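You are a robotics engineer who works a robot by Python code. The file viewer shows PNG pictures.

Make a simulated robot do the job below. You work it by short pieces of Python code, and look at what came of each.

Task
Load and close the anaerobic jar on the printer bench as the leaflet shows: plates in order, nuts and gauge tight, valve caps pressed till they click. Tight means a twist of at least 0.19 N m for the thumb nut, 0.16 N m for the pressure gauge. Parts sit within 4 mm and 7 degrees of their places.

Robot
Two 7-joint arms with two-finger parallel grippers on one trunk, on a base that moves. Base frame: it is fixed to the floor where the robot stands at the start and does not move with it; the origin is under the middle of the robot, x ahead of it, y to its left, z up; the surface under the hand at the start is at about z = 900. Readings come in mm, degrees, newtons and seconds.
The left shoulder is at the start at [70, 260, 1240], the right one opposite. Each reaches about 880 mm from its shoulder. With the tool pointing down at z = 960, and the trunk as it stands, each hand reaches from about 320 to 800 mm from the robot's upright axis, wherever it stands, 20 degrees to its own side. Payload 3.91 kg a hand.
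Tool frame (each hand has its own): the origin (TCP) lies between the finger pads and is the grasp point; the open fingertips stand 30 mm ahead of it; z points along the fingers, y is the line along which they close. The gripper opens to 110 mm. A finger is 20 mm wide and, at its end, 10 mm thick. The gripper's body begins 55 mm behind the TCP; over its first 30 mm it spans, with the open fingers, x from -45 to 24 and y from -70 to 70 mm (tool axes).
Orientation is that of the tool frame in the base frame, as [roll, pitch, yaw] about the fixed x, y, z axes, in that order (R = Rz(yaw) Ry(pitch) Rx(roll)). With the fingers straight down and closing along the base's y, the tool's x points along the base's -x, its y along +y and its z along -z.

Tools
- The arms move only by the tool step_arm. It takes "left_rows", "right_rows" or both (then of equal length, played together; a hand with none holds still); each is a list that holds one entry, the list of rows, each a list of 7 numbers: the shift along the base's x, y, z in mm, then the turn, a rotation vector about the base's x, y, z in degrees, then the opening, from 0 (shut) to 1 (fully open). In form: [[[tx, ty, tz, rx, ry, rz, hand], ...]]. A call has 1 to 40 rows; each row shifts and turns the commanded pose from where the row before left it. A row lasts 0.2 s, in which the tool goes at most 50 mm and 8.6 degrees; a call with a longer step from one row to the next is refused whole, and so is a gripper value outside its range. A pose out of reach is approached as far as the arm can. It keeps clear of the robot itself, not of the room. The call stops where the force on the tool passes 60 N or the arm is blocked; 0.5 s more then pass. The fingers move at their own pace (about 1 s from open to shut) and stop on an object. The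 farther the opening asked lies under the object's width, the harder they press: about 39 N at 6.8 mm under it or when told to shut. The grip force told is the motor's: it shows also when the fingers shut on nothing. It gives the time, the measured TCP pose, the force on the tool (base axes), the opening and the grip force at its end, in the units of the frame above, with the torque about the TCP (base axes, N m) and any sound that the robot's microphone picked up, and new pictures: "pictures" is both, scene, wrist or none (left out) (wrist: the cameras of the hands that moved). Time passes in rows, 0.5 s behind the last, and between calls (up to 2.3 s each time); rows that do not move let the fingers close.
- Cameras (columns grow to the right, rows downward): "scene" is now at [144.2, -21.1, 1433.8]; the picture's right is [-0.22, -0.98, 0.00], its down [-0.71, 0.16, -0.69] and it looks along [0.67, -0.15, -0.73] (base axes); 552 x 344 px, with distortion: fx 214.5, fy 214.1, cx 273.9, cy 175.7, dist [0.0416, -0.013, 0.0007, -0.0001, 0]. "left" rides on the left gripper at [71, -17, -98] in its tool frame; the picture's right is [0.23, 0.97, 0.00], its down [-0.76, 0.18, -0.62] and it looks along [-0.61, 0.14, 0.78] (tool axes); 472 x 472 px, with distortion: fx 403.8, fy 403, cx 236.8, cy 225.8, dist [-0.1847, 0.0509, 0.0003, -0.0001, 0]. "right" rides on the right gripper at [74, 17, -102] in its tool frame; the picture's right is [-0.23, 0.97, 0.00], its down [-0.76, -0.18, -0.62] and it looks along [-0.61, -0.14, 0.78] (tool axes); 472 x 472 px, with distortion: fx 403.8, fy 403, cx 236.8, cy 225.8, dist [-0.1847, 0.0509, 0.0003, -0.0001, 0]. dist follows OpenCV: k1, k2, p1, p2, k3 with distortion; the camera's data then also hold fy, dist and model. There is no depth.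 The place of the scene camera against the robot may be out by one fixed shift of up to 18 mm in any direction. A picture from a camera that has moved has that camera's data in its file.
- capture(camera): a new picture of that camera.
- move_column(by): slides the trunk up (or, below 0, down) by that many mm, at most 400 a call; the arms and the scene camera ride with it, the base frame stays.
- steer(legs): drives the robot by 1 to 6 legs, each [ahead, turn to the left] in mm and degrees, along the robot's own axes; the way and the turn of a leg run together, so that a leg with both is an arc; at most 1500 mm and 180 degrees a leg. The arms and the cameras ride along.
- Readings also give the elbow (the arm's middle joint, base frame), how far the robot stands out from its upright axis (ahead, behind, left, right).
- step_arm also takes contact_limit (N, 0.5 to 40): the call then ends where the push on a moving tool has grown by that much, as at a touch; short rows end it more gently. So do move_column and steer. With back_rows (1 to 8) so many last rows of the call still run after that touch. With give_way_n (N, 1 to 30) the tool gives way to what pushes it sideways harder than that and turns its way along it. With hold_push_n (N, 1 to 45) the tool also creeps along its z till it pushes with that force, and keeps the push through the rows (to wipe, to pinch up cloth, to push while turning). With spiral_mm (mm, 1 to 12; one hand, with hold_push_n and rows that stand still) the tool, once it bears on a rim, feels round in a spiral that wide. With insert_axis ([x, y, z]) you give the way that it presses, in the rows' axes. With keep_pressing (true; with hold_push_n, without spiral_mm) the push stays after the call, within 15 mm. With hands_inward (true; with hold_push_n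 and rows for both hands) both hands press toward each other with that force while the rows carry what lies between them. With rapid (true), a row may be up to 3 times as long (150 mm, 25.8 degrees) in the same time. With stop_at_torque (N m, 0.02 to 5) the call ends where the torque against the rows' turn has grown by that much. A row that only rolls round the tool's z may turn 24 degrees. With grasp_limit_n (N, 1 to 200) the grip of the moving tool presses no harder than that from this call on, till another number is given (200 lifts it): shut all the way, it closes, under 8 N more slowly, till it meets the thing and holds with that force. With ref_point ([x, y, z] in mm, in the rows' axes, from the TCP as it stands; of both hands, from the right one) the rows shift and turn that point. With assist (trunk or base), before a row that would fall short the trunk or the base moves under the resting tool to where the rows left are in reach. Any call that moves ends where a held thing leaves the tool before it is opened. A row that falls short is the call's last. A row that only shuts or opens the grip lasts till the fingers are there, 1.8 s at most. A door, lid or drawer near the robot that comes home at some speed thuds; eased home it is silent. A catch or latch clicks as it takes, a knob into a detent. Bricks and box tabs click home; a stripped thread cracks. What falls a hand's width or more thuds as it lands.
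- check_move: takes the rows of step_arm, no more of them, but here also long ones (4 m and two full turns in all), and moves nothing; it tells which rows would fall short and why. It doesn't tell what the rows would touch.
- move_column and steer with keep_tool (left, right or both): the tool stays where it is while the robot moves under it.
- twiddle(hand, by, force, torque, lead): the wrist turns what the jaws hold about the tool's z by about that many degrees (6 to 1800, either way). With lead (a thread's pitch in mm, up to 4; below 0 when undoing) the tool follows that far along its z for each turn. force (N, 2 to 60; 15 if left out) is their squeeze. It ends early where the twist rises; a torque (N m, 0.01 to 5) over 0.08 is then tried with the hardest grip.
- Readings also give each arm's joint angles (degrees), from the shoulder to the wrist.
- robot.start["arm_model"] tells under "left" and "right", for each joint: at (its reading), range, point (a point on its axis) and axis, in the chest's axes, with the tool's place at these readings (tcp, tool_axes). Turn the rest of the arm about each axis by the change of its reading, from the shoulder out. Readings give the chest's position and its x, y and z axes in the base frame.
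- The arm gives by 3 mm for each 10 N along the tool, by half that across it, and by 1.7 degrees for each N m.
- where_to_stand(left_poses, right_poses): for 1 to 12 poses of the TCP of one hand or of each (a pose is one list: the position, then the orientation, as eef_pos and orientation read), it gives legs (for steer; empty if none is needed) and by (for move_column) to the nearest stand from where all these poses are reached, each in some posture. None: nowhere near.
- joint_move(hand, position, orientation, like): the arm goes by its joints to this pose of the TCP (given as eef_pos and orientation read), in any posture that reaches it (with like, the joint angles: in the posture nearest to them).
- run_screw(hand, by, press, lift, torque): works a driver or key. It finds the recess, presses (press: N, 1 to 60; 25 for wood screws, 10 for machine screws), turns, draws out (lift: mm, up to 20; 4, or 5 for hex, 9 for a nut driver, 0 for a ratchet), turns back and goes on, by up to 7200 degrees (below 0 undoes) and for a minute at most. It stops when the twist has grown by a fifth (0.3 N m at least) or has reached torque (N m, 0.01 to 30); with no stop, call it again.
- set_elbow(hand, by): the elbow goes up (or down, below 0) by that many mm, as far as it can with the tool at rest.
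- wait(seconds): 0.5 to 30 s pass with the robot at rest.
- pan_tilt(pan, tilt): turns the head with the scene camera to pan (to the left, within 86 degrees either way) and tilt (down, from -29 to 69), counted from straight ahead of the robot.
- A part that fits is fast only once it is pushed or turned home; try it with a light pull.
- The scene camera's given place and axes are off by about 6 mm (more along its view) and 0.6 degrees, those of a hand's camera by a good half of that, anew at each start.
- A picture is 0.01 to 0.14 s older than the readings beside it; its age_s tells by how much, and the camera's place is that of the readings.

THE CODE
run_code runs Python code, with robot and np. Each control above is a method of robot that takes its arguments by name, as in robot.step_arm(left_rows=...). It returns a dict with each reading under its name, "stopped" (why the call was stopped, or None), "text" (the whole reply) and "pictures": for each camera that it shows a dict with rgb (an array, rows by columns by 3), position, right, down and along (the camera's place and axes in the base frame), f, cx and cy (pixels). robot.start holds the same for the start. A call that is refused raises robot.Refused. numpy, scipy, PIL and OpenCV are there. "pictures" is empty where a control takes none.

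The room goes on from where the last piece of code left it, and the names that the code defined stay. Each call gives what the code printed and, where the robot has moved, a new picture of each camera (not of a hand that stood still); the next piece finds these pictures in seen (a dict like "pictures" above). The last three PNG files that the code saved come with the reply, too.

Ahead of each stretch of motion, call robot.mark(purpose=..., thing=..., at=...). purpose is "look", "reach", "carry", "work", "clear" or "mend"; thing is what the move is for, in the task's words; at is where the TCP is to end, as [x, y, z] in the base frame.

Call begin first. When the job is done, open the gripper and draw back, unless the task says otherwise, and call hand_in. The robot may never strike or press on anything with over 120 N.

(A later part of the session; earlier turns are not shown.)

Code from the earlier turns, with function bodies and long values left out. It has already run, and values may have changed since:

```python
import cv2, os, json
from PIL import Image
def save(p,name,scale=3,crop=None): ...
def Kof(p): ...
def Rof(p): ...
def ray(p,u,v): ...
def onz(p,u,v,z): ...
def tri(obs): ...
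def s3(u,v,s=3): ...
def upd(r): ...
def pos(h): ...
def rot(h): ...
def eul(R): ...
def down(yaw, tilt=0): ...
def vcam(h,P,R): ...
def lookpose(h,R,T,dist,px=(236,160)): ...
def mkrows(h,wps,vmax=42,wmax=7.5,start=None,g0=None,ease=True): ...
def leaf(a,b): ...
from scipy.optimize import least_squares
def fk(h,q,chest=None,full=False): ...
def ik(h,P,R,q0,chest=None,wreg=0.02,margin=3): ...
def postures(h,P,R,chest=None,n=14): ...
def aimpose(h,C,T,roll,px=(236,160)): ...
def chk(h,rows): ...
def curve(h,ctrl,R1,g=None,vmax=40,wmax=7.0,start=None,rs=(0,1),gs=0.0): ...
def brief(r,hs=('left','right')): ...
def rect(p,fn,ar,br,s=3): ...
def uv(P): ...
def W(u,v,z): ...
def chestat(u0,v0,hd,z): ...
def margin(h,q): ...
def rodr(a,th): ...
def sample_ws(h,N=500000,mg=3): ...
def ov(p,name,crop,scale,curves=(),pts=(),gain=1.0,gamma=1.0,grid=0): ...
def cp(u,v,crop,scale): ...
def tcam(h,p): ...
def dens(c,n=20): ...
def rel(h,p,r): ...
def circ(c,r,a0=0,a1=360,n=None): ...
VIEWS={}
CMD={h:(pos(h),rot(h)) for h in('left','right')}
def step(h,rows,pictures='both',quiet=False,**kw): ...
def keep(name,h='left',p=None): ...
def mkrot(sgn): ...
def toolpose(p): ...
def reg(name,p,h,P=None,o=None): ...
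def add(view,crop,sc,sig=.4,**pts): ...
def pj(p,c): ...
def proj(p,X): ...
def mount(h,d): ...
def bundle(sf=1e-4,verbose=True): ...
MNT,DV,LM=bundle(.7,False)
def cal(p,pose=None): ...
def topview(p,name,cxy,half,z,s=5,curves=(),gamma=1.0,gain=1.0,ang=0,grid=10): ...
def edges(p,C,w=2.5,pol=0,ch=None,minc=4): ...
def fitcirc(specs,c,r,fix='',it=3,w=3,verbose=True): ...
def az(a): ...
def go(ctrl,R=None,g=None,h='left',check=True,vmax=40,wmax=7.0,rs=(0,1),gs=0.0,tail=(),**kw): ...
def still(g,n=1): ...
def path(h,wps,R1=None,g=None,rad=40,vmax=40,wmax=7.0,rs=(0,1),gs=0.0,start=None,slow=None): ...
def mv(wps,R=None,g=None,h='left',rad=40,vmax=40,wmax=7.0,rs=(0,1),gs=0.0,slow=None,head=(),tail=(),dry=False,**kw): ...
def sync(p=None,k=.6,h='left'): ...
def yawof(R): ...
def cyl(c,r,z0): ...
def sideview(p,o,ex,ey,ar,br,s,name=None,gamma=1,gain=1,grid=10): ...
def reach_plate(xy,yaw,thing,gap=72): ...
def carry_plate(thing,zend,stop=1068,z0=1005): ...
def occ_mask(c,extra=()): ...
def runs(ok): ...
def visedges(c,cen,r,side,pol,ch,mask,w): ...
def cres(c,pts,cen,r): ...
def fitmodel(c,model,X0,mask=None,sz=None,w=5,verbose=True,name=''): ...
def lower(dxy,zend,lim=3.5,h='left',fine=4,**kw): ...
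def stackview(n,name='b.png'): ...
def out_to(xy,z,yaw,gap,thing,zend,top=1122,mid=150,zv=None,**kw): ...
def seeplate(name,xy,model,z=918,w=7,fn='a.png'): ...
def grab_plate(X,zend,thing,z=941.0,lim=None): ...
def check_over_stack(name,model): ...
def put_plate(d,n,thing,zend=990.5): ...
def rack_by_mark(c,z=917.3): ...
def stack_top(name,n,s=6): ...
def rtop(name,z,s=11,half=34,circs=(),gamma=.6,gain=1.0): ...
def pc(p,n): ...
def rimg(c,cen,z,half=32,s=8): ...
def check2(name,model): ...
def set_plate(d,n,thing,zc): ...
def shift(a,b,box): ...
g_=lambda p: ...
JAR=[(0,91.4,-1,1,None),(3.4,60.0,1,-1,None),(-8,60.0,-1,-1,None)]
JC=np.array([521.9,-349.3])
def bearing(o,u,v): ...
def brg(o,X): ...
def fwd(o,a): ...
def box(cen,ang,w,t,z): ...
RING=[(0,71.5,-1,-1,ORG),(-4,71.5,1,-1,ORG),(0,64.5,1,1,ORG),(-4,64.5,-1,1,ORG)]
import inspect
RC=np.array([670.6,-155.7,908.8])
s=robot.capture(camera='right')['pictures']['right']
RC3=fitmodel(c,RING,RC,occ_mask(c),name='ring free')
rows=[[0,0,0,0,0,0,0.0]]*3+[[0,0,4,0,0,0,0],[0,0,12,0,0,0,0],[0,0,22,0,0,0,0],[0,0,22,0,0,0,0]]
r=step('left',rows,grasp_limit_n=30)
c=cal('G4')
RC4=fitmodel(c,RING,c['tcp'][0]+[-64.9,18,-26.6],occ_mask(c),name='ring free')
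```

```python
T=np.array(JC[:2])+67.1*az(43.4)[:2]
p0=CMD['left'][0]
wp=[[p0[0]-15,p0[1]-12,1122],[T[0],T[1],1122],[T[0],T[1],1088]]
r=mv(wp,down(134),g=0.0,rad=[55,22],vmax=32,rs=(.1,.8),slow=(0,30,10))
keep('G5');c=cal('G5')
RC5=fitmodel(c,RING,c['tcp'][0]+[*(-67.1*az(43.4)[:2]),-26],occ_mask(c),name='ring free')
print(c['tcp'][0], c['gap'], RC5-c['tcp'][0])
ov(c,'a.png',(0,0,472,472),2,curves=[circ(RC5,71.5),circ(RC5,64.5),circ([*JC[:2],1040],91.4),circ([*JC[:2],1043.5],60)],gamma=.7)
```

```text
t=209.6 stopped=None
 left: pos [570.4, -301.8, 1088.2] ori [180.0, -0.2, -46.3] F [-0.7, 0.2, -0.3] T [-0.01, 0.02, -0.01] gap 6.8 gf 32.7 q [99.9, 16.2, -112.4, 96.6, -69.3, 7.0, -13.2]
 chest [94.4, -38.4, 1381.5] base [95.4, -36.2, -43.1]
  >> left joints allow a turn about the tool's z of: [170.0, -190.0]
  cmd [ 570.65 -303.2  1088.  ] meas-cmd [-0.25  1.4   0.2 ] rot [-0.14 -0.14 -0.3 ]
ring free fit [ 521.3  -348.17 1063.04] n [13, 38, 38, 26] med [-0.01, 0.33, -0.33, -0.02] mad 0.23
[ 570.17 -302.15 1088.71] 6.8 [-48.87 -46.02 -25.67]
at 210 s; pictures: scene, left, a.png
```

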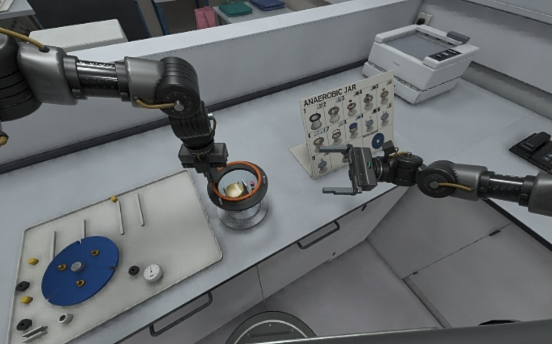

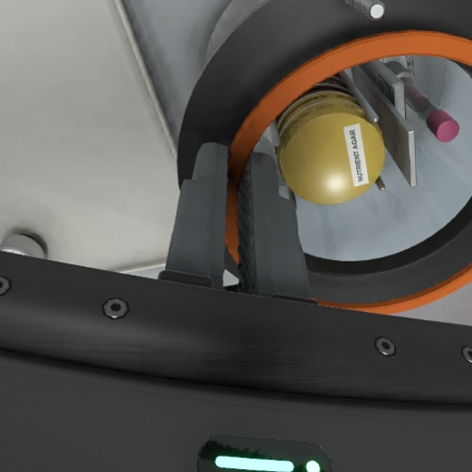

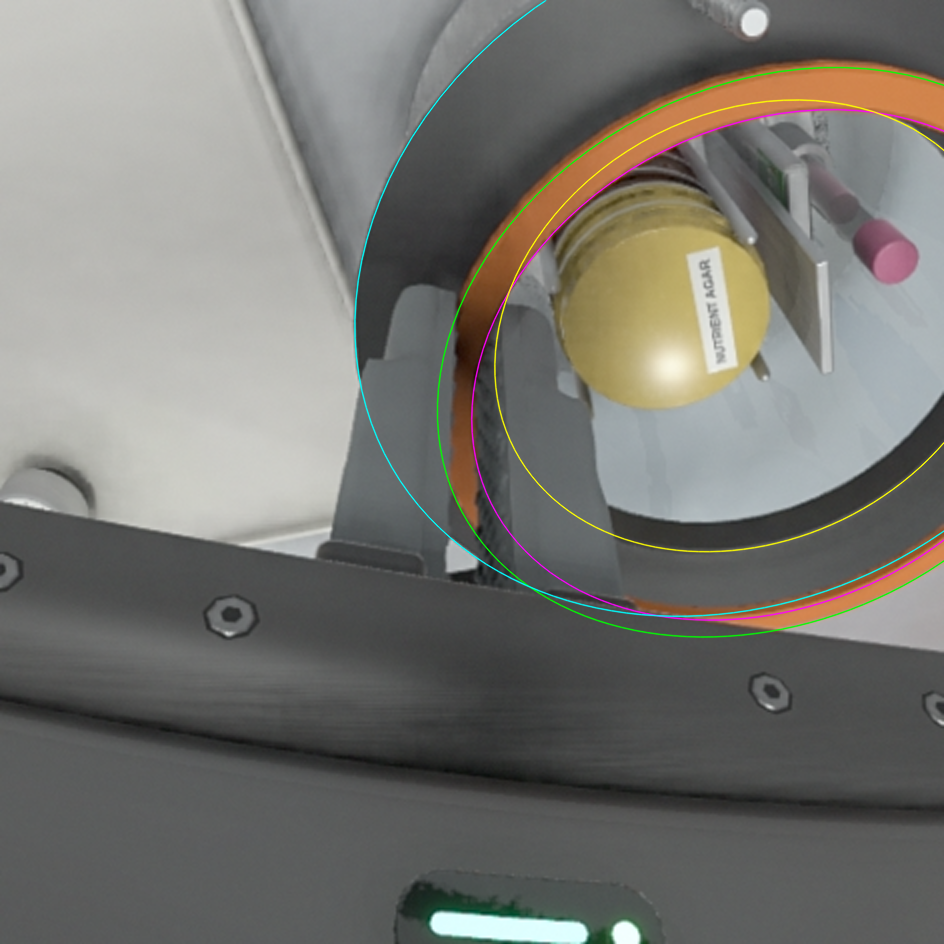

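```python
def ringmask(c):
    im=np.asarray(c['rgb']).astype(int);m=((im[...,0]-im[...,2])>35).astype(np.uint8)
    return cv2.dilate(m,np.ones((7,7),np.uint8))
m=occ_mask(c)|ringmask(c)
J5=fitmodel(c,JAR,[*JC[:2],1040],m,sz=1.0,name='jar')
J5f=fitmodel(c,JAR,[*JC[:2],1040],m,name='jar free')
print('ring-jar',RC5-J5,RC5-J5f)
keep('RG5','right');cr=cal('RG5') if 'right' in MNT else VIEWS['RG5']
ov(cr,'b.png',(130,40,370,220),5,curves=[circ(RC5,71.5),circ([*JC[:2],1040],91.4),circ([*JC[:2],1043.5],63.5)],gamma=.6)
ov(cr,'c.png',(130,40,370,220),5,gamma=.6)
```

```text
jar fit [ 522.35 -349.55 1040.24] n [7, 0, 45] med [0.1, None, 0.02] mad 0.07
jar free fit [ 522.42 -349.6  1040.31] n [7, 0, 45] med [0.06, None, 0.02] mad 0.06
ring-jar [-1.05  1.38 22.8 ] [-1.12  1.43 22.72]
at 210 s; pictures: b.png, c.png
```

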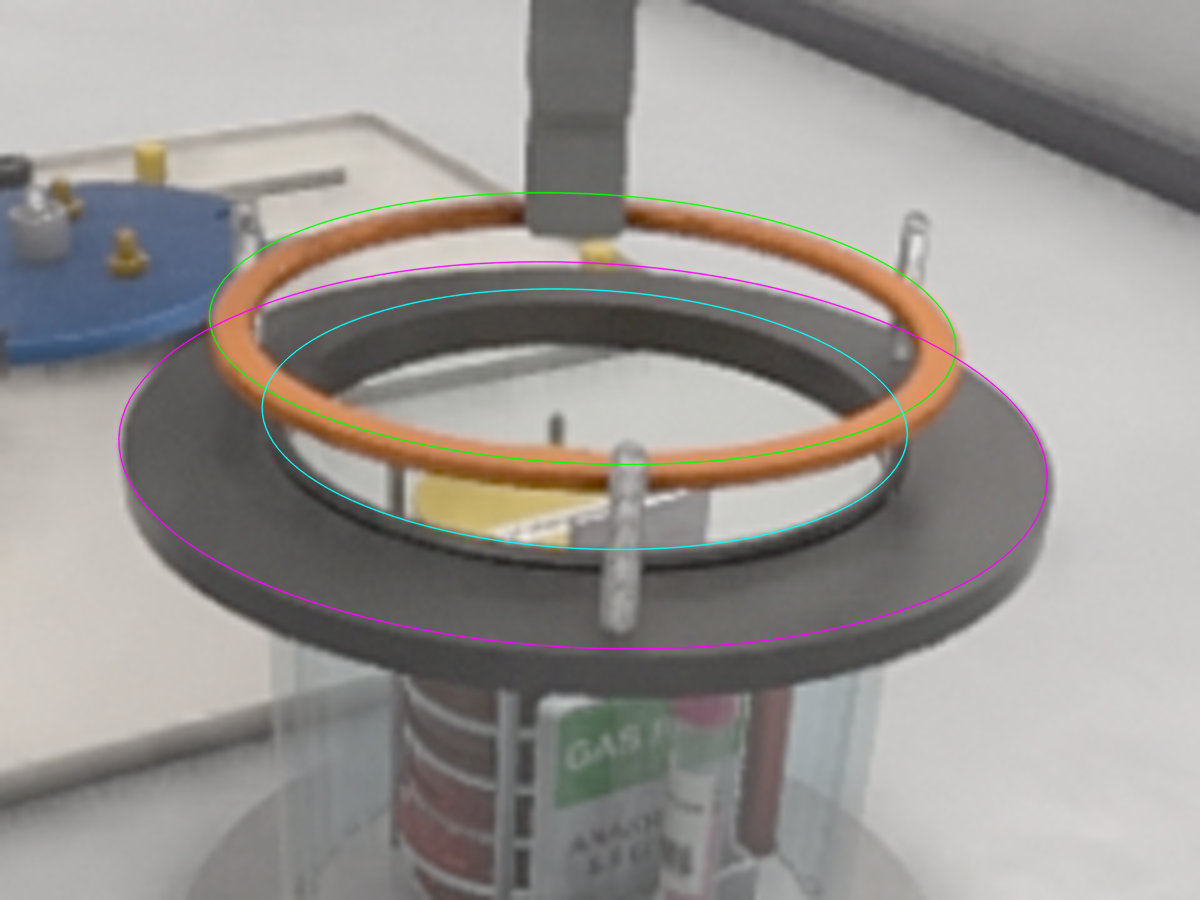

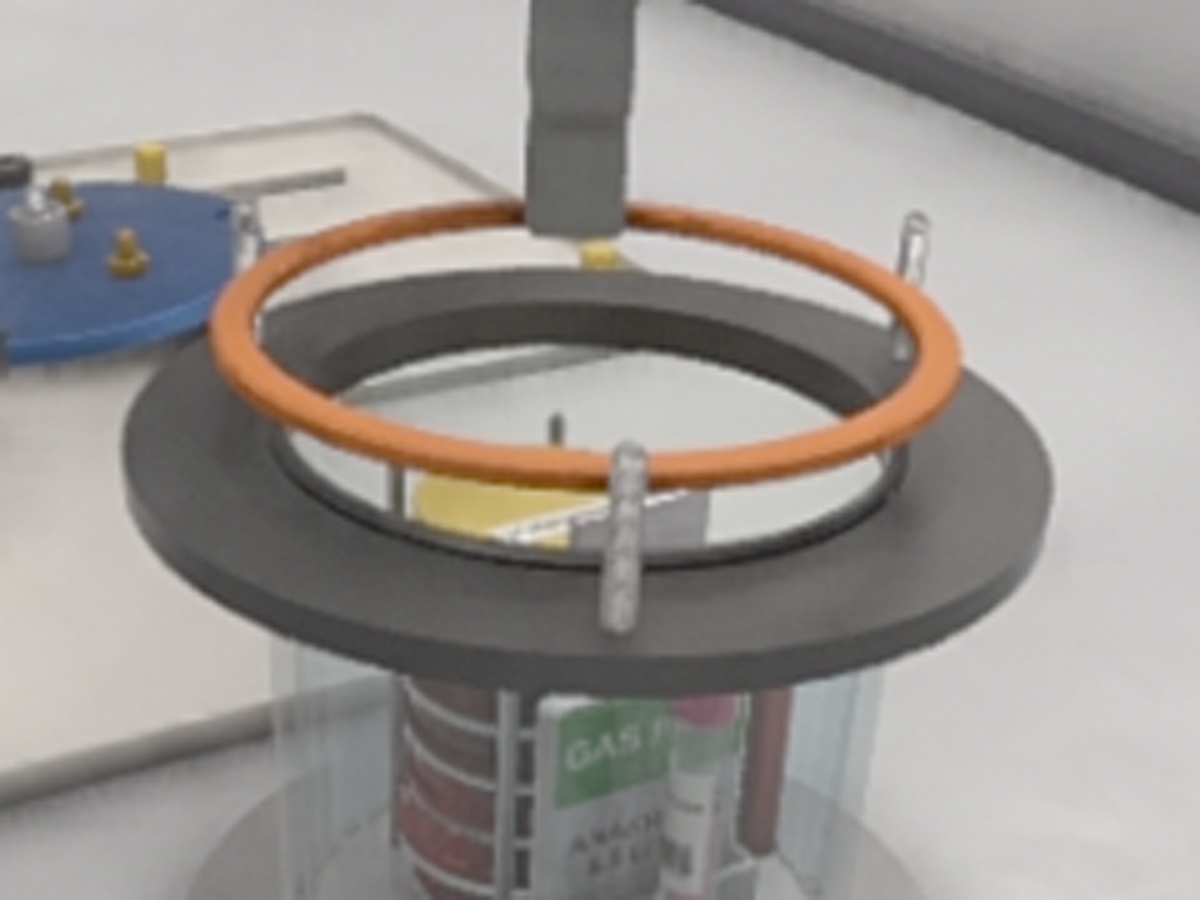

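```python
r=lower([0.9,-1.2],1076.5,lim=2.0,fine=3,pictures='wrist')
keep('G6');c=cal('G6')
RC6=fitmodel(c,RING,c['tcp'][0]+[*(-67.1*az(43.4)[:2]),-26],occ_mask(c),name='ring free')
m=occ_mask(c)|ringmask(c)
J6=fitmodel(c,JAR,[*JC[:2],1040],m,sz=1.0,name='jar')
print(c['tcp'][0],'ring-jar',RC6-J6)
ov(c,'a.png',(100,0,472,330),3,curves=[circ(RC6,71.5),circ(RC6,64.5),circ(J6,91.4),circ(J6+[0,0,3.5],60)],gamma=.6)
keep('RG6','right');cr=VIEWS['RG6']
ov(cr,'c.png',(130,40,370,220),5,gamma=.6)
```

```text
t=210.7 stopped=None
 left: pos [571.7, -302.5, 1077.5] ori [179.9, -0.1, -46.3] F [0.5, -0.3, 0.7] T [0.02, -0.04, 0.02] gap 6.8 gf 32.7 q [98.6, 15.9, -112.9, 95.5, -68.7, 6.1, -13.9]
 chest [94.7, -38.1, 1381.5] base [95.4, -36.2, -43.1]
  >> left joints allow a turn about the tool's z of: [170.0, -190.0]
  cmd [ 571.55 -304.4  1076.5 ] meas-cmd [0.15 1.9  1.  ] rot [-0.14  0.   -0.3 ]
ring free fit [ 522.74 -348.82 1052.06] n [13, 38, 38, 25] med [0.15, 0.19, -0.17, -0.09] mad 0.21
jar fit [ 522.8  -348.8  1040.23] n [8, 17, 40] med [-0.01, -0.03, 0.04] mad 0.07
[ 571.6  -302.87 1077.43] ring-jar [-0.06 -0.03 11.83]
at 211 s; pictures: scene, left, a.png, c.png
```

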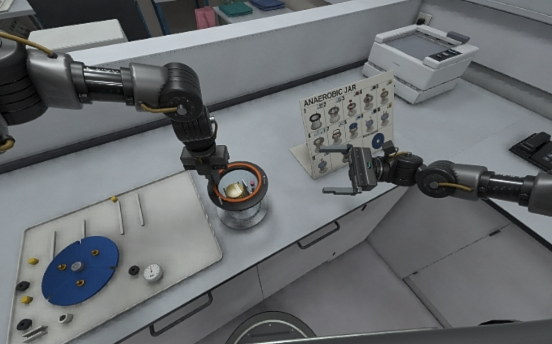

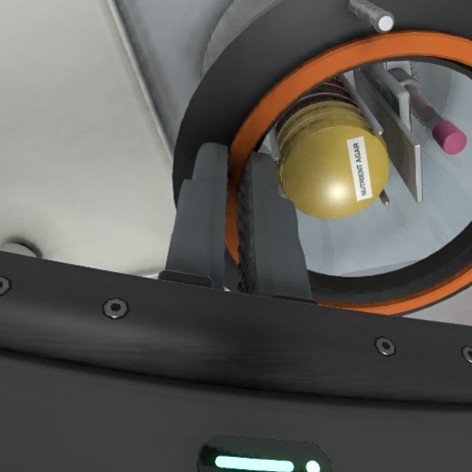

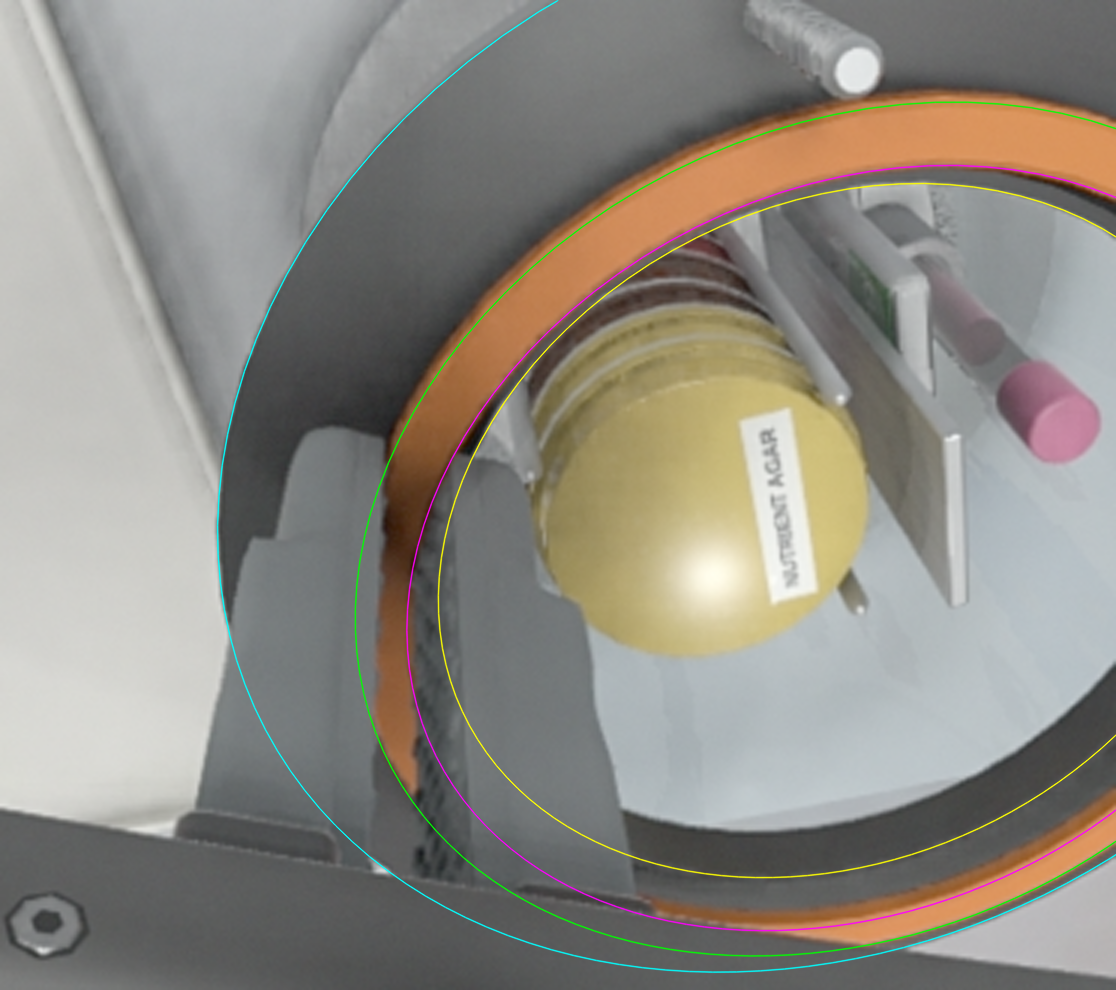

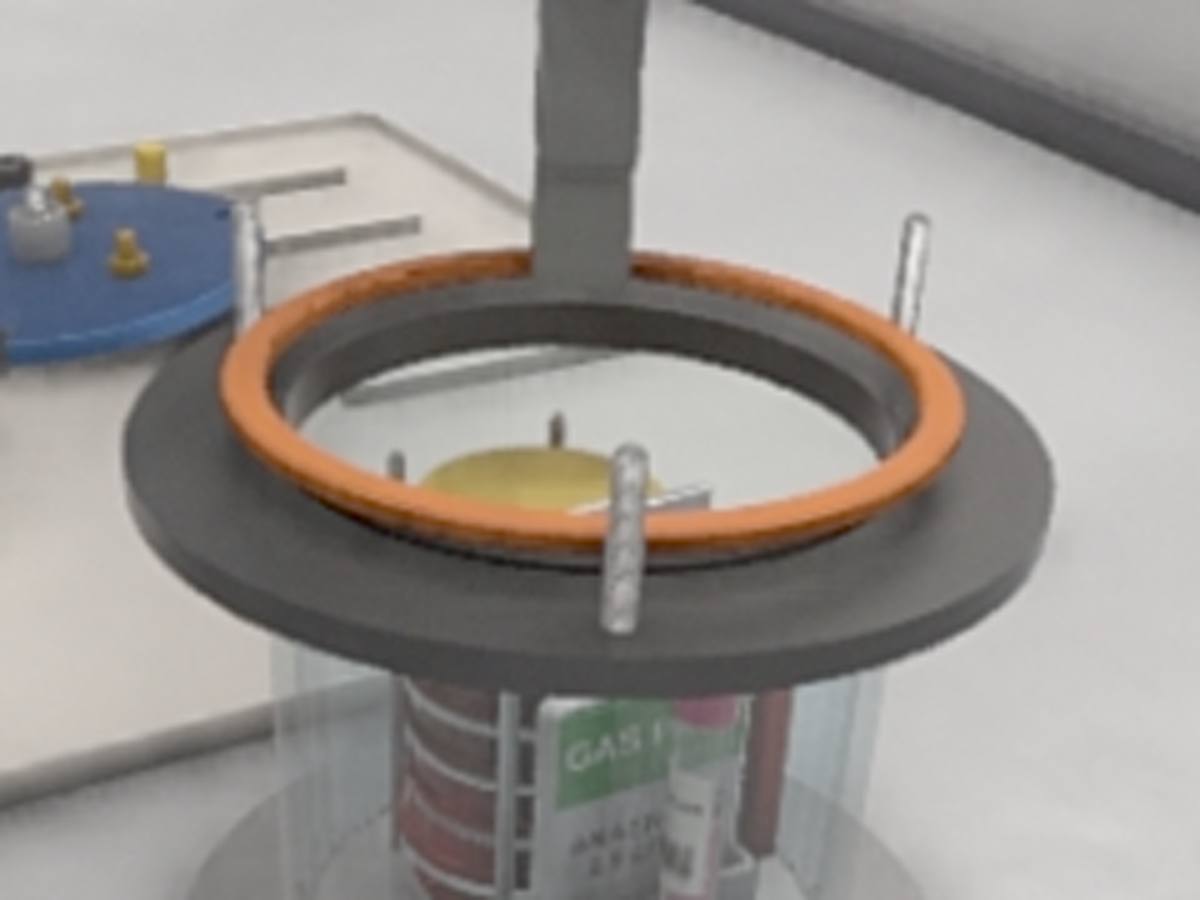

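```python
th=1.3;w=th*az(314);sh=26*np.radians(th)*az(224)
rows=[[float(sh[0]),float(sh[1]),-1.5,float(w[0]),float(w[1]),0,0]]+[[0,0,-1.3,0,0,0,0]]*3
r=step('left',rows,contact_limit=1.5,pictures='wrist')
keep('G7');c=cal('G7')
m=occ_mask(c)|ringmask(c)
J7=fitmodel(c,JAR,[*JC[:2],1040],m,sz=1.0,name='jar')
print(c['tcp'][0],'tcp-jar',c['tcp'][0]-J7, 'before',cal('G6')['tcp'][0]-J6)
ov(c,'a.png',(100,0,472,330),3,curves=[circ(J7,91.4),circ(J7+[0,0,3.5],60)],gamma=.6)
keep('RG7','right');cr=VIEWS['RG7']
ov(cr,'c.png',(130,40,370,220),5,gamma=.6)
```

```text
t=212.3 stopped=stopped in row 4 (left hand): the force on the tool changed by as much as was asked; the commanded pose now lies on the row's line, as far along as the tool got
 left: pos [571.4, -303.0, 1072.8] ori [-179.1, -0.2, -46.3] F [-0.4, 0.8, 0.5] T [0.03, 0.01, -0.01] gap 6.8 gf 33.3 q [98.3, 15.0, -113.4, 94.7, -69.1, 5.9, -13.9]
 chest [96.4, -36.6, 1380.2] base [95.4, -36.2, -43.1]
  >> left joints allow a turn about the tool's z of: [170.0, -190.0]
  >> stopped in row 4 (left hand): the force on the tool changed by as much as was asked; the commanded pose now lies on the row's line, as far along as the tool got
  cmd [ 571.13 -304.81 1071.1 ] meas-cmd [0.27 1.81 1.7 ] rot [-0.42  0.15 -0.3 ]
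jar fit [ 522.41 -349.1  1040.24] n [13, 27, 39] med [0.14, -0.03, -0.0] mad 0.1
[ 571.46 -303.57 1073.18] tcp-jar [49.05 45.53 32.94] before [48.8  45.93 37.2 ]
at 212 s; pictures: scene, left, a.png, c.png
```

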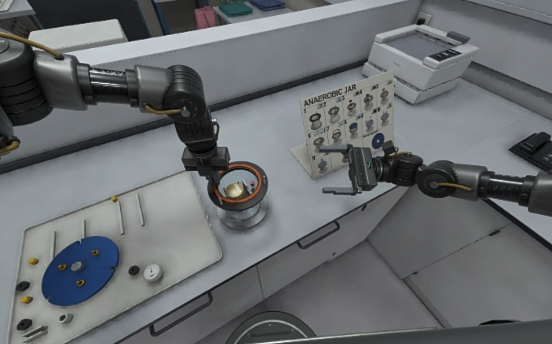

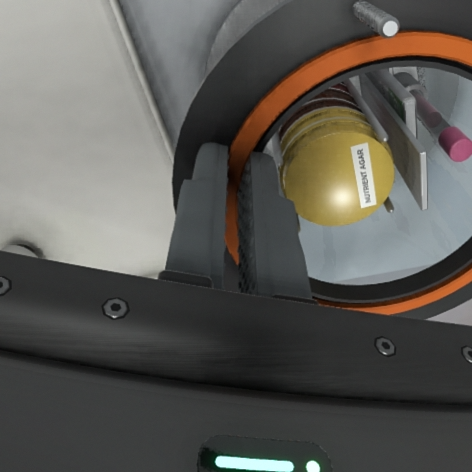

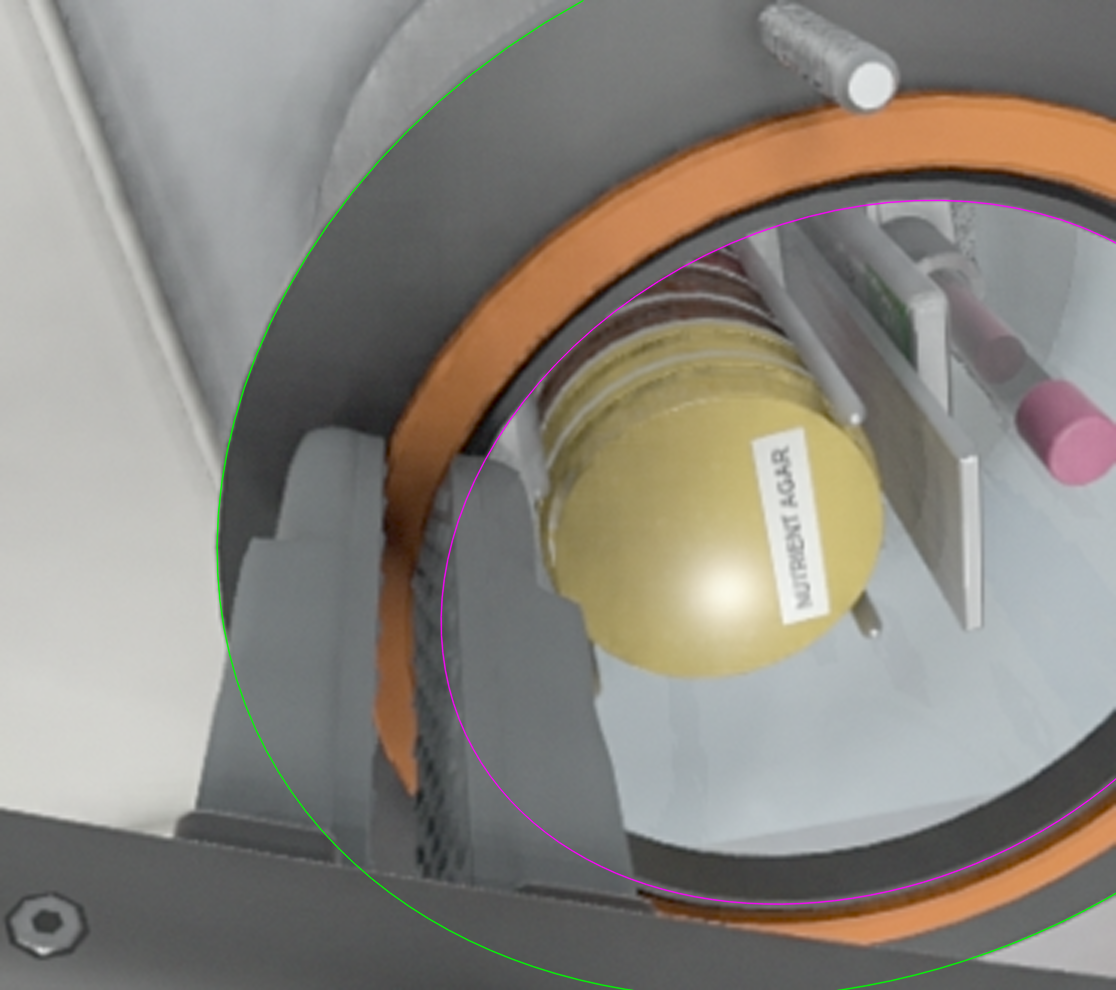

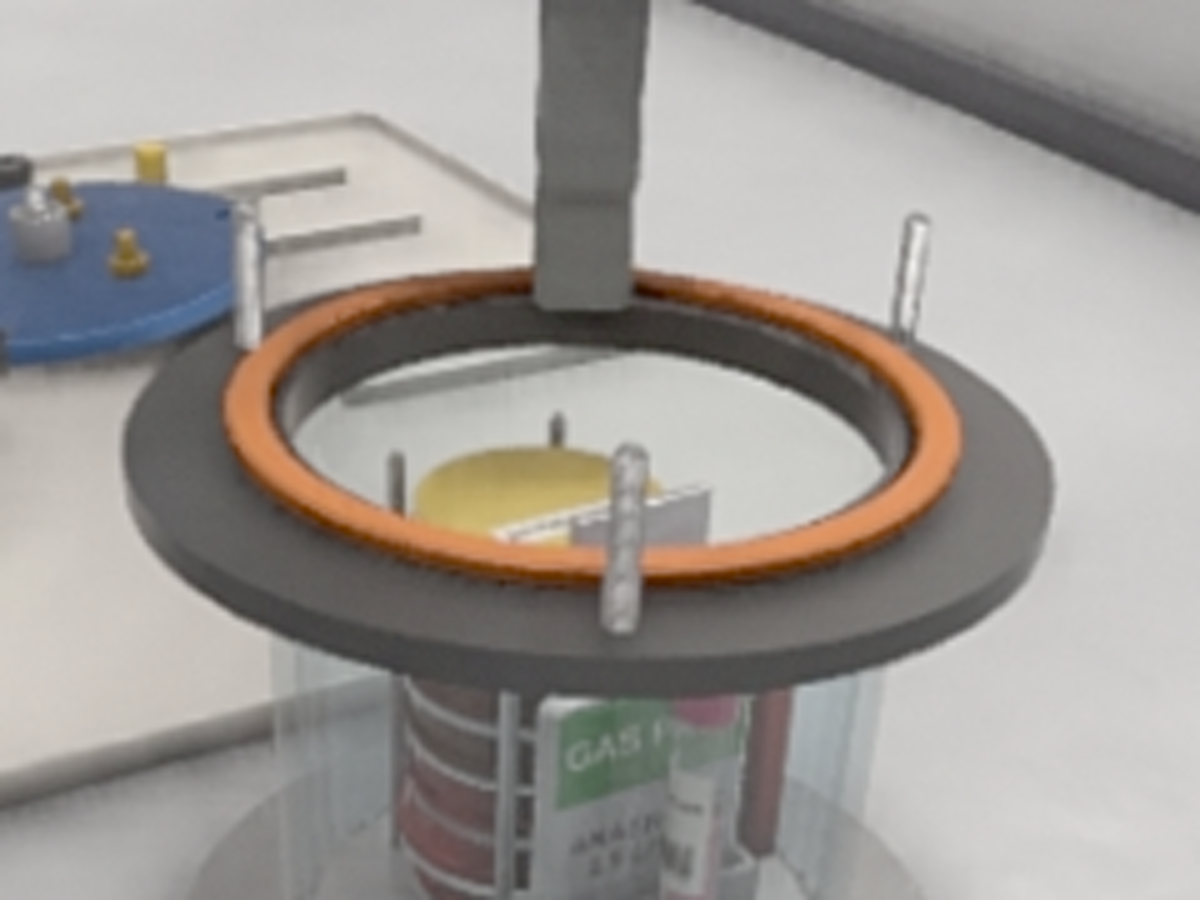

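```python
CMD['left']=(CMD['left'][0]+[0,0,0.5],CMD['left'][1])
robot.mark(purpose='clear',thing='sealing ring',at=[571.4,-303.5,1085])
rows=[[0,0,0.4,0,0,0,16/110],[0,0,0,0,0,0,16/110],[0,0,0,0,0,0,16/110],[0,0,4,0,0,0,16/110],[0,0,8,0,0,0,18/110]]
r=step('left',rows,pictures='wrist')
keep('G8');c=cal('G8')
RC8=fitmodel(c,RING,[*JC[:2],1044.3],occ_mask(c),name='ring free')
m=occ_mask(c)|ringmask(c)
J8=fitmodel(c,JAR,[*JC[:2],1040],m,sz=1.0,name='jar')
print(c['tcp'][0],'ring-jar',RC8-J8)
ov(c,'a.png',(100,0,472,330),3,gamma=.6)
keep('RG8','right');cr=VIEWS['RG8']
ov(cr,'c.png',(130,40,370,220),5,gamma=.6)
```

```text
t=214.1 stopped=None
 left: pos [571.2, -304.5, 1085.8] ori [-179.0, -0.2, -45.9] F [-0.6, 0.3, 0.5] T [0.03, -0.02, 0.02] gap 18.0 gf 0.1 q [99.5, 15.1, -112.6, 95.3, -70.1, 6.9, -13.1]
 chest [96.5, -36.8, 1380.2] base [95.4, -36.2, -43.1]
  >> left joints allow a turn about the tool's z of: [170.0, -190.0]
  cmd [ 571.13 -304.81 1084.  ] meas-cmd [0.07 0.31 1.8 ] rot [-0.35  0.08  0.1 ]
ring free fit [ 522.52 -349.98 1045.01] n [48, 47, 53, 12] med [0.03, 0.24, -0.16, -0.32] mad 0.21
jar fit [ 521.99 -349.85 1040.66] n [26, 47, 40] med [0.29, -0.04, -0.07] mad 0.2
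[ 571.01 -304.73 1085.8 ] ring-jar [ 0.53 -0.13  4.36]
at 214 s; pictures: scene, left, a.png, c.png
```

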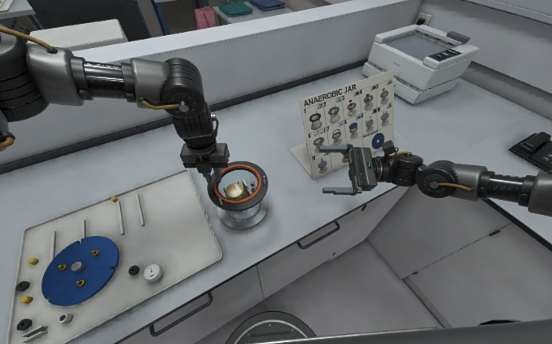

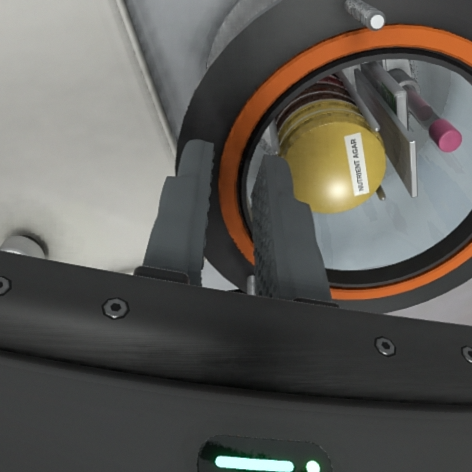

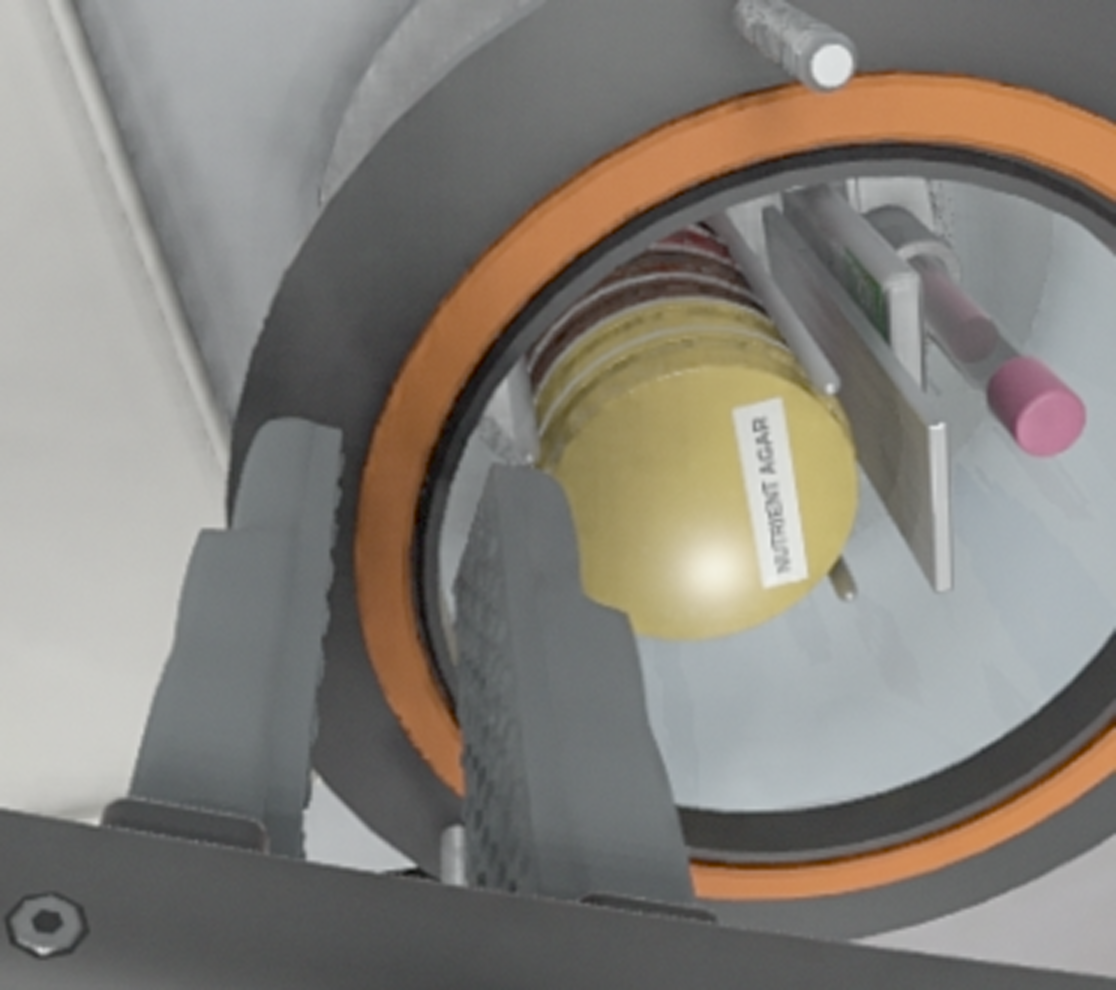

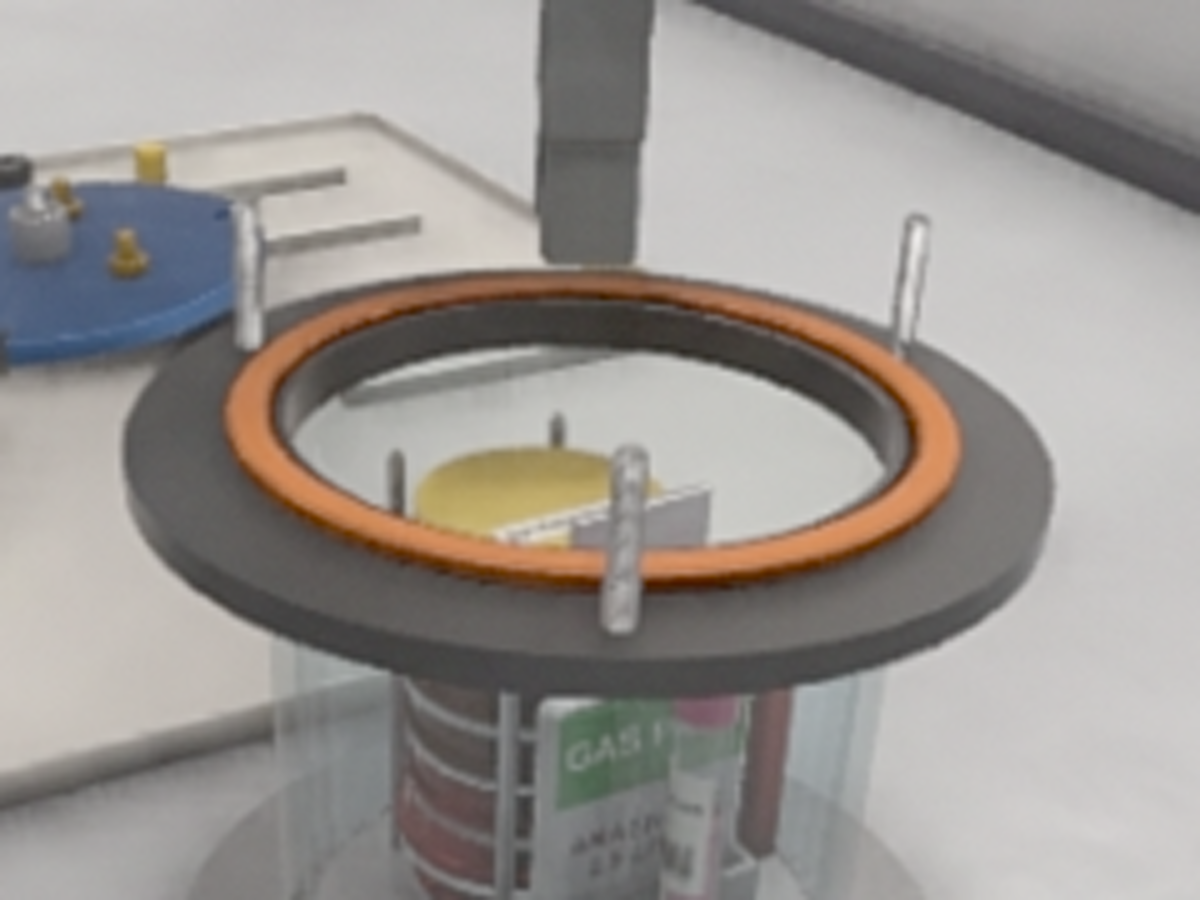

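```python
print(list(VIEWS.keys()))
LC=np.array([703,97,920.])
good=[]
for n in VIEWS:
    if VIEWS[n].get('h')!='left': continue
    try:
        cc=cal(n);q_=proj(cc,circ(LC,92));dz=(LC-cc['position'])@cc['along']
        vis=np.mean((q_[:,0]>0)&(q_[:,0]<472)&(q_[:,1]>0)&(q_[:,1]<248+q_[:,0]*.157))
        if vis>.15 and dz>0: good.append(n);print(n,round(vis,2),round(dz),np.round(cc['position']))
    except Exception as e: print(n,e)
ims=[ov(cal(n),None,(0,0,472,340),1,curves=[circ(LC,92)]) for n in good]
for im,n in zip(ims,good): cv2.putText(im,n,(10,330),0,.8,(255,255,0))
while len(ims)%3: ims.append(ims[0]*0)
Image.fromarray(np.vstack([np.hstack(ims[i:i+3]) for i in range(0,len(ims),3)])).save('a.png')
```

```text
['L9', 'L10', 'O4', 'L0', 'L6', 'L7', 'R0', 'O3', 'O2', 'L11', 'L12', 'O5', 'L13', 'O6', 'L14', 'O7', 'L15', 'O8', 'L16', 'L17', 'L18', 'O9', 'L19', 'O10', 'L20', 'O11', 'Ox', 'L21', 'L22', 'L23', 'L24', 'L25', 'L26', 'L27', 'L28', 'O12', 'P4', 'P4b', 'P4c', 'O13', 'L29', 'L30', 'P5', 'L31', 'L32', 'P6', 'L33', 'L34', 'P7', 'B1', 'O14', 'B2', 'O15', 'B3', 'T1', 'T2', 'T3', 'OT3', 'T4', 'OT4', 'T5', 'OT5', 'S1', 'OT6', 'S2', 'S3', 'OS3', 'S4', 'OS4', 'S5', 'OS5', 'G1', 'G2', 'G3', 'G4', 'G5', 'RG5', 'G6', 'RG6', 'G7', 'RG7', 'G8', 'RG8']
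L9 0.61 564 [ 393. -205. 1312.]
L0 0.23 598 [ 226.   69. 1310.]
L6 1.0 687 [ 268.   11. 1452.]
L7 0.32 554 [ 307. -142. 1451.]
L16 0.16 230 [ 650. -110. 1047.]
L17 0.16 230 [ 650. -111. 1047.]
L29 0.19 225 [ 818.  -89. 1068.]
L31 0.32 175 [ 863.   -2. 1075.]
T1 0.31 190 [ 598.   92. 1150.]
T2 0.29 164 [ 599.   93. 1118.]
S1 0.21 160 [ 706.  225. 1129.]
S2 0.2 137 [ 707.  223. 1099.]
at 214 s; pictures: a.png
```

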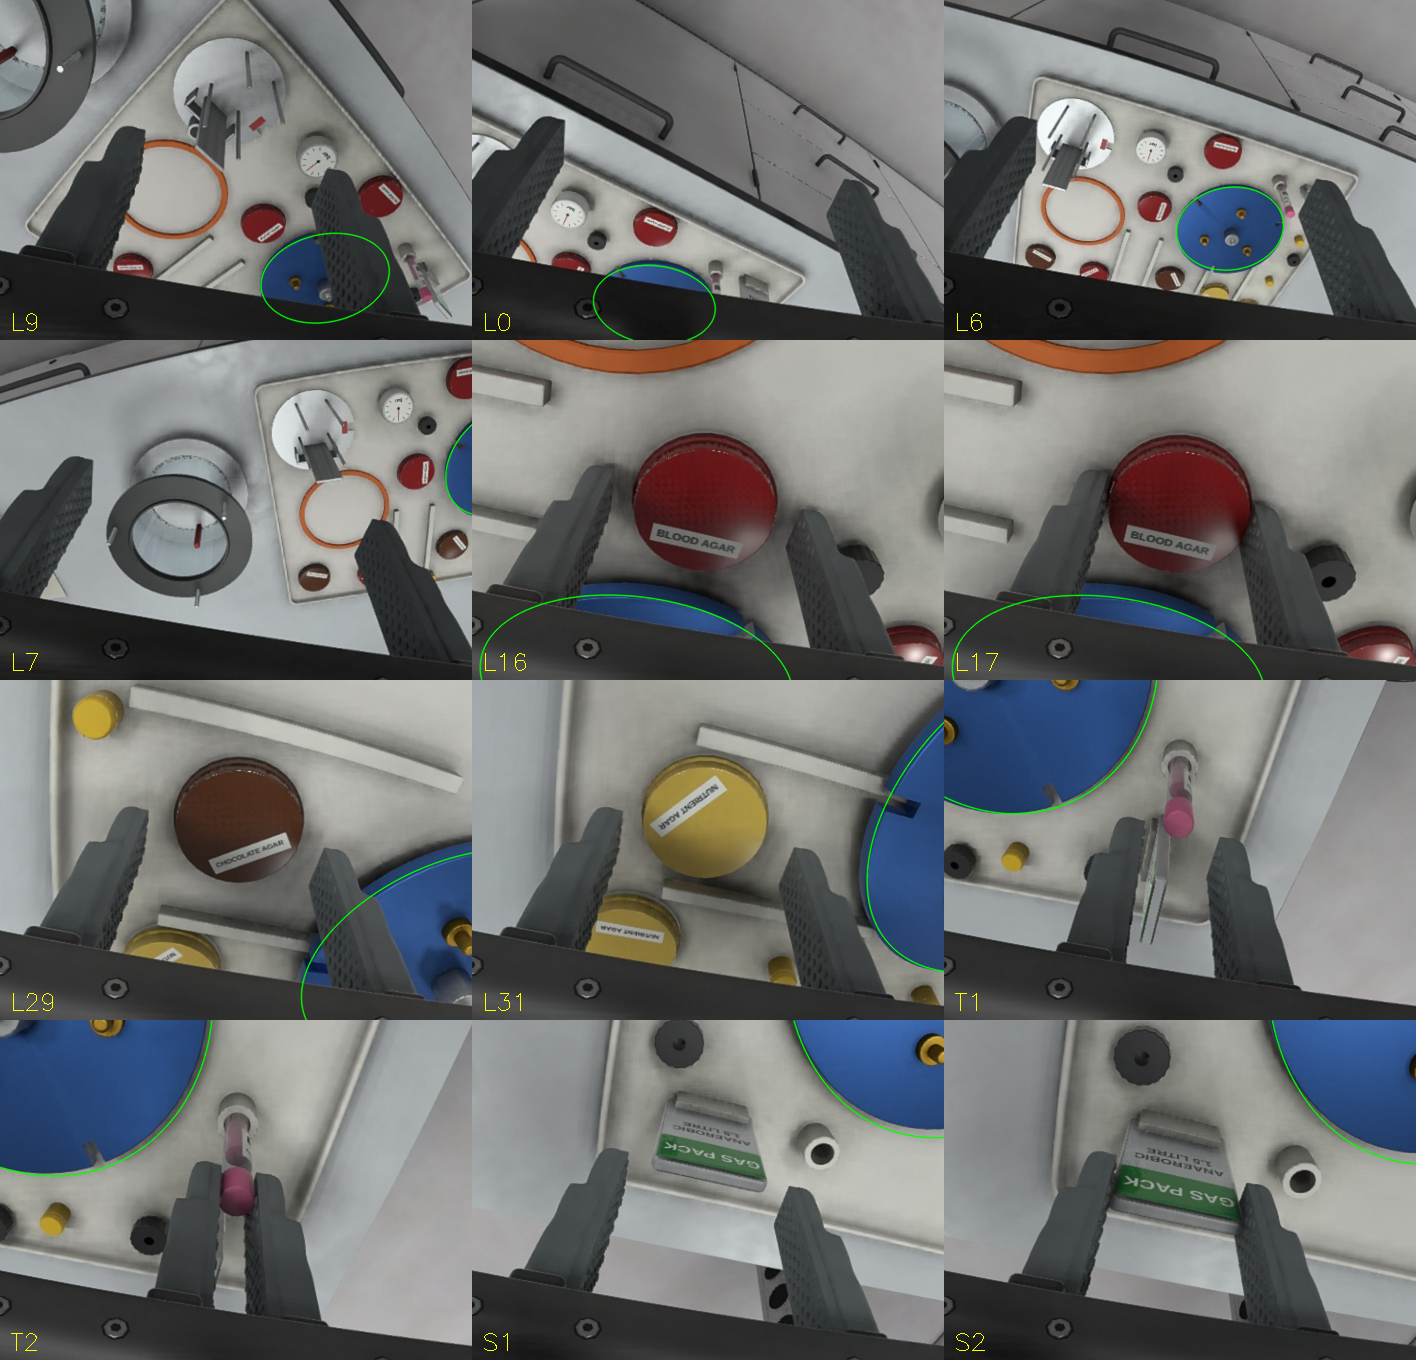

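```python
def blue_edges(c,mask=None,thr=None):
    im=cv2.GaussianBlur(np.asarray(c['rgb']).astype(np.float32),(0,0),.7)
    b=(im[...,2]-im[...,0])
    m=((b/(im[...,2]+im[...,0]+10))>.16).astype(np.uint8)
    n,lab,st,_=cv2.connectedComponentsWithStats(m);k=1+np.argmax(st[1:,4]);m=(lab==k).astype(np.uint8)
    cs,_=cv2.findContours(m,cv2.RETR_EXTERNAL,cv2.CHAIN_APPROX_NONE);P_=max(cs,key=len)[:,0,:].astype(float)
    ms=cv2.GaussianBlur(m.astype(np.float32),(0,0),2.5);gx=cv2.Sobel(ms,cv2.CV_32F,1,0);gy=cv2.Sobel(ms,cv2.CV_32F,0,1)
    from scipy.ndimage import map_coordinates
    out=[];R_=im[...,0]
    for x,y in P_[::2]:
        xi,yi=int(x),int(y)
        if xi<4 or yi<4 or xi>im.shape[1]-5 or yi>im.shape[0]-5: continue
        if mask is not None and mask[yi,xi]: continue
        n_=-np.array([gx[yi,xi],gy[yi,xi]]);n_/=np.linalg.norm(n_)+1e-9
        t=np.arange(-3,3.01,.25);v=map_coordinates(R_,[y+t*n_[1],x+t*n_[0]],order=1);d_=np.gradient(v);k=np.argmax(d_)
        if d_[k]<1.5 or k in(0,len(t)-1): continue
        w_=np.clip(d_-.5*d_[k],0,None);tt=(w_*t).sum()/w_.sum();out.append([x+tt*n_[0],y+tt*n_[1]])
    return np.array(out)
def rays(c,E): return np.array([ray(c,u,v) for u,v in E])
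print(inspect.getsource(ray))
LV={}
for n in ['L6','L9','L16','L29','L31','T1','T2','S1','S2']:
    cc=cal(n);E=blue_edges(cc,occ_mask(cc));LV[n]=(cc,E,rays(cc,E));print(n,len(E))
def discres(x,o,D):
    nrm=np.array([x[3],x[4],1.]);nrm/=np.linalg.norm(nrm);out=[]
    for dz in(0,-x[6]):
        C_=x[:3]+dz*nrm;t=((C_-o)@nrm)/(D@nrm);X=o+D*t[:,None];out.append(np.linalg.norm(X-C_,axis=1)-x[5])
    return np.minimum(*out)
def f(x): return np.concatenate([discres(x,np.array(cc['position']),D)*(0.5 if n in('L6','L9') else 1) for n,(cc,E,D) in LV.items()])
s=least_squares(f,[703,97,920,0,0,92,10],loss='cauchy',f_scale=.7);print(s.x,np.median(abs(s.fun)),np.degrees(np.hypot(*s.x[3:5])),np.degrees(np.arctan2(s.x[4],s.x[3])))
for n,(cc,E,D) in LV.items(): print(n,np.round(np.percentile(discres(s.x,np.array(cc['position']),D),[20,50,80]),2))
LID0=s.x.copy()
ov(cal('L31'),'a.png',(330,30,472,300),4,gamma=.6)
ov(cal('T1'),'b.png',(0,0,240,150),5,gamma=.6)
ov(cal('L6'),'c.png',(220,170,360,290),7,gamma=.7)
```

```text
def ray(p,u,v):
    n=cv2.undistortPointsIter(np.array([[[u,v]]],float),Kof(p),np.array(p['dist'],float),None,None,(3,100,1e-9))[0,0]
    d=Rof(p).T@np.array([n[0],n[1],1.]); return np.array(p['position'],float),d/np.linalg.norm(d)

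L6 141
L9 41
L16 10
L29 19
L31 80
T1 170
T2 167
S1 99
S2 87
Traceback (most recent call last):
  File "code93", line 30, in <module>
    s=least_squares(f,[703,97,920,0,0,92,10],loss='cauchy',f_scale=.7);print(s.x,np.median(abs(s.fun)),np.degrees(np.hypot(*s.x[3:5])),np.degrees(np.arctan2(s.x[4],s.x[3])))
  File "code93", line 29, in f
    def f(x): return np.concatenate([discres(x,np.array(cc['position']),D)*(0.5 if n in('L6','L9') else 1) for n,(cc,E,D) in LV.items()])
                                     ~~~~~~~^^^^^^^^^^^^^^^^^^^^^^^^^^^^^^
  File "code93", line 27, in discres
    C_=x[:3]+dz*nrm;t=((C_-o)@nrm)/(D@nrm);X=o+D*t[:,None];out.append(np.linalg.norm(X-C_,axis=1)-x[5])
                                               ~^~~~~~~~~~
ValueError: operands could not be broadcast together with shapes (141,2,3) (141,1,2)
at 214 s; pictures: none, as the robot has not moved
```

```python
def rays(c,E): return np.array([ray(c,u,v)[1] for u,v in E])
for n in LV: cc,E,_=LV[n];LV[n]=(cc,E,rays(cc,E))
s=least_squares(f,[703,97,920,0,0,92,10],loss='cauchy',f_scale=.7);print(s.x,np.median(abs(s.fun)),np.degrees(np.hypot(*s.x[3:5])),np.degrees(np.arctan2(s.x[4],s.x[3])))
for n,(cc,E,D) in LV.items(): print(n,np.round(np.percentile(discres(s.x,np.array(cc['position']),D),[20,50,80]),2))
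LID0=s.x.copy()
ov(cal('L31'),'a.png',(330,30,472,300),4,gamma=.6)
ov(cal('T1'),'b.png',(0,0,240,150),5,gamma=.6)
ov(cal('L6'),'c.png',(220,170,360,290),7,gamma=.7)
```

```text
[704.78  97.12 919.65  -0.08   0.02  91.7    7.17] 0.38266356060171347 4.756865696351019 162.73174798131654
L6 [-0.41  0.    1.03]
L9 [0.35 0.55 0.84]
L16 [-4.9  -1.45  0.82]
L29 [-81.52 -70.27 -64.21]
L31 [-0.92 -0.27  0.19]
T1 [-39.82   0.09   0.41]
T2 [-9.63 -0.71 -0.37]
S1 [-0.03  0.17  0.33]
S2 [-0.05  0.13  0.32]
at 214 s; pictures: a.png, b.png, c.png
```

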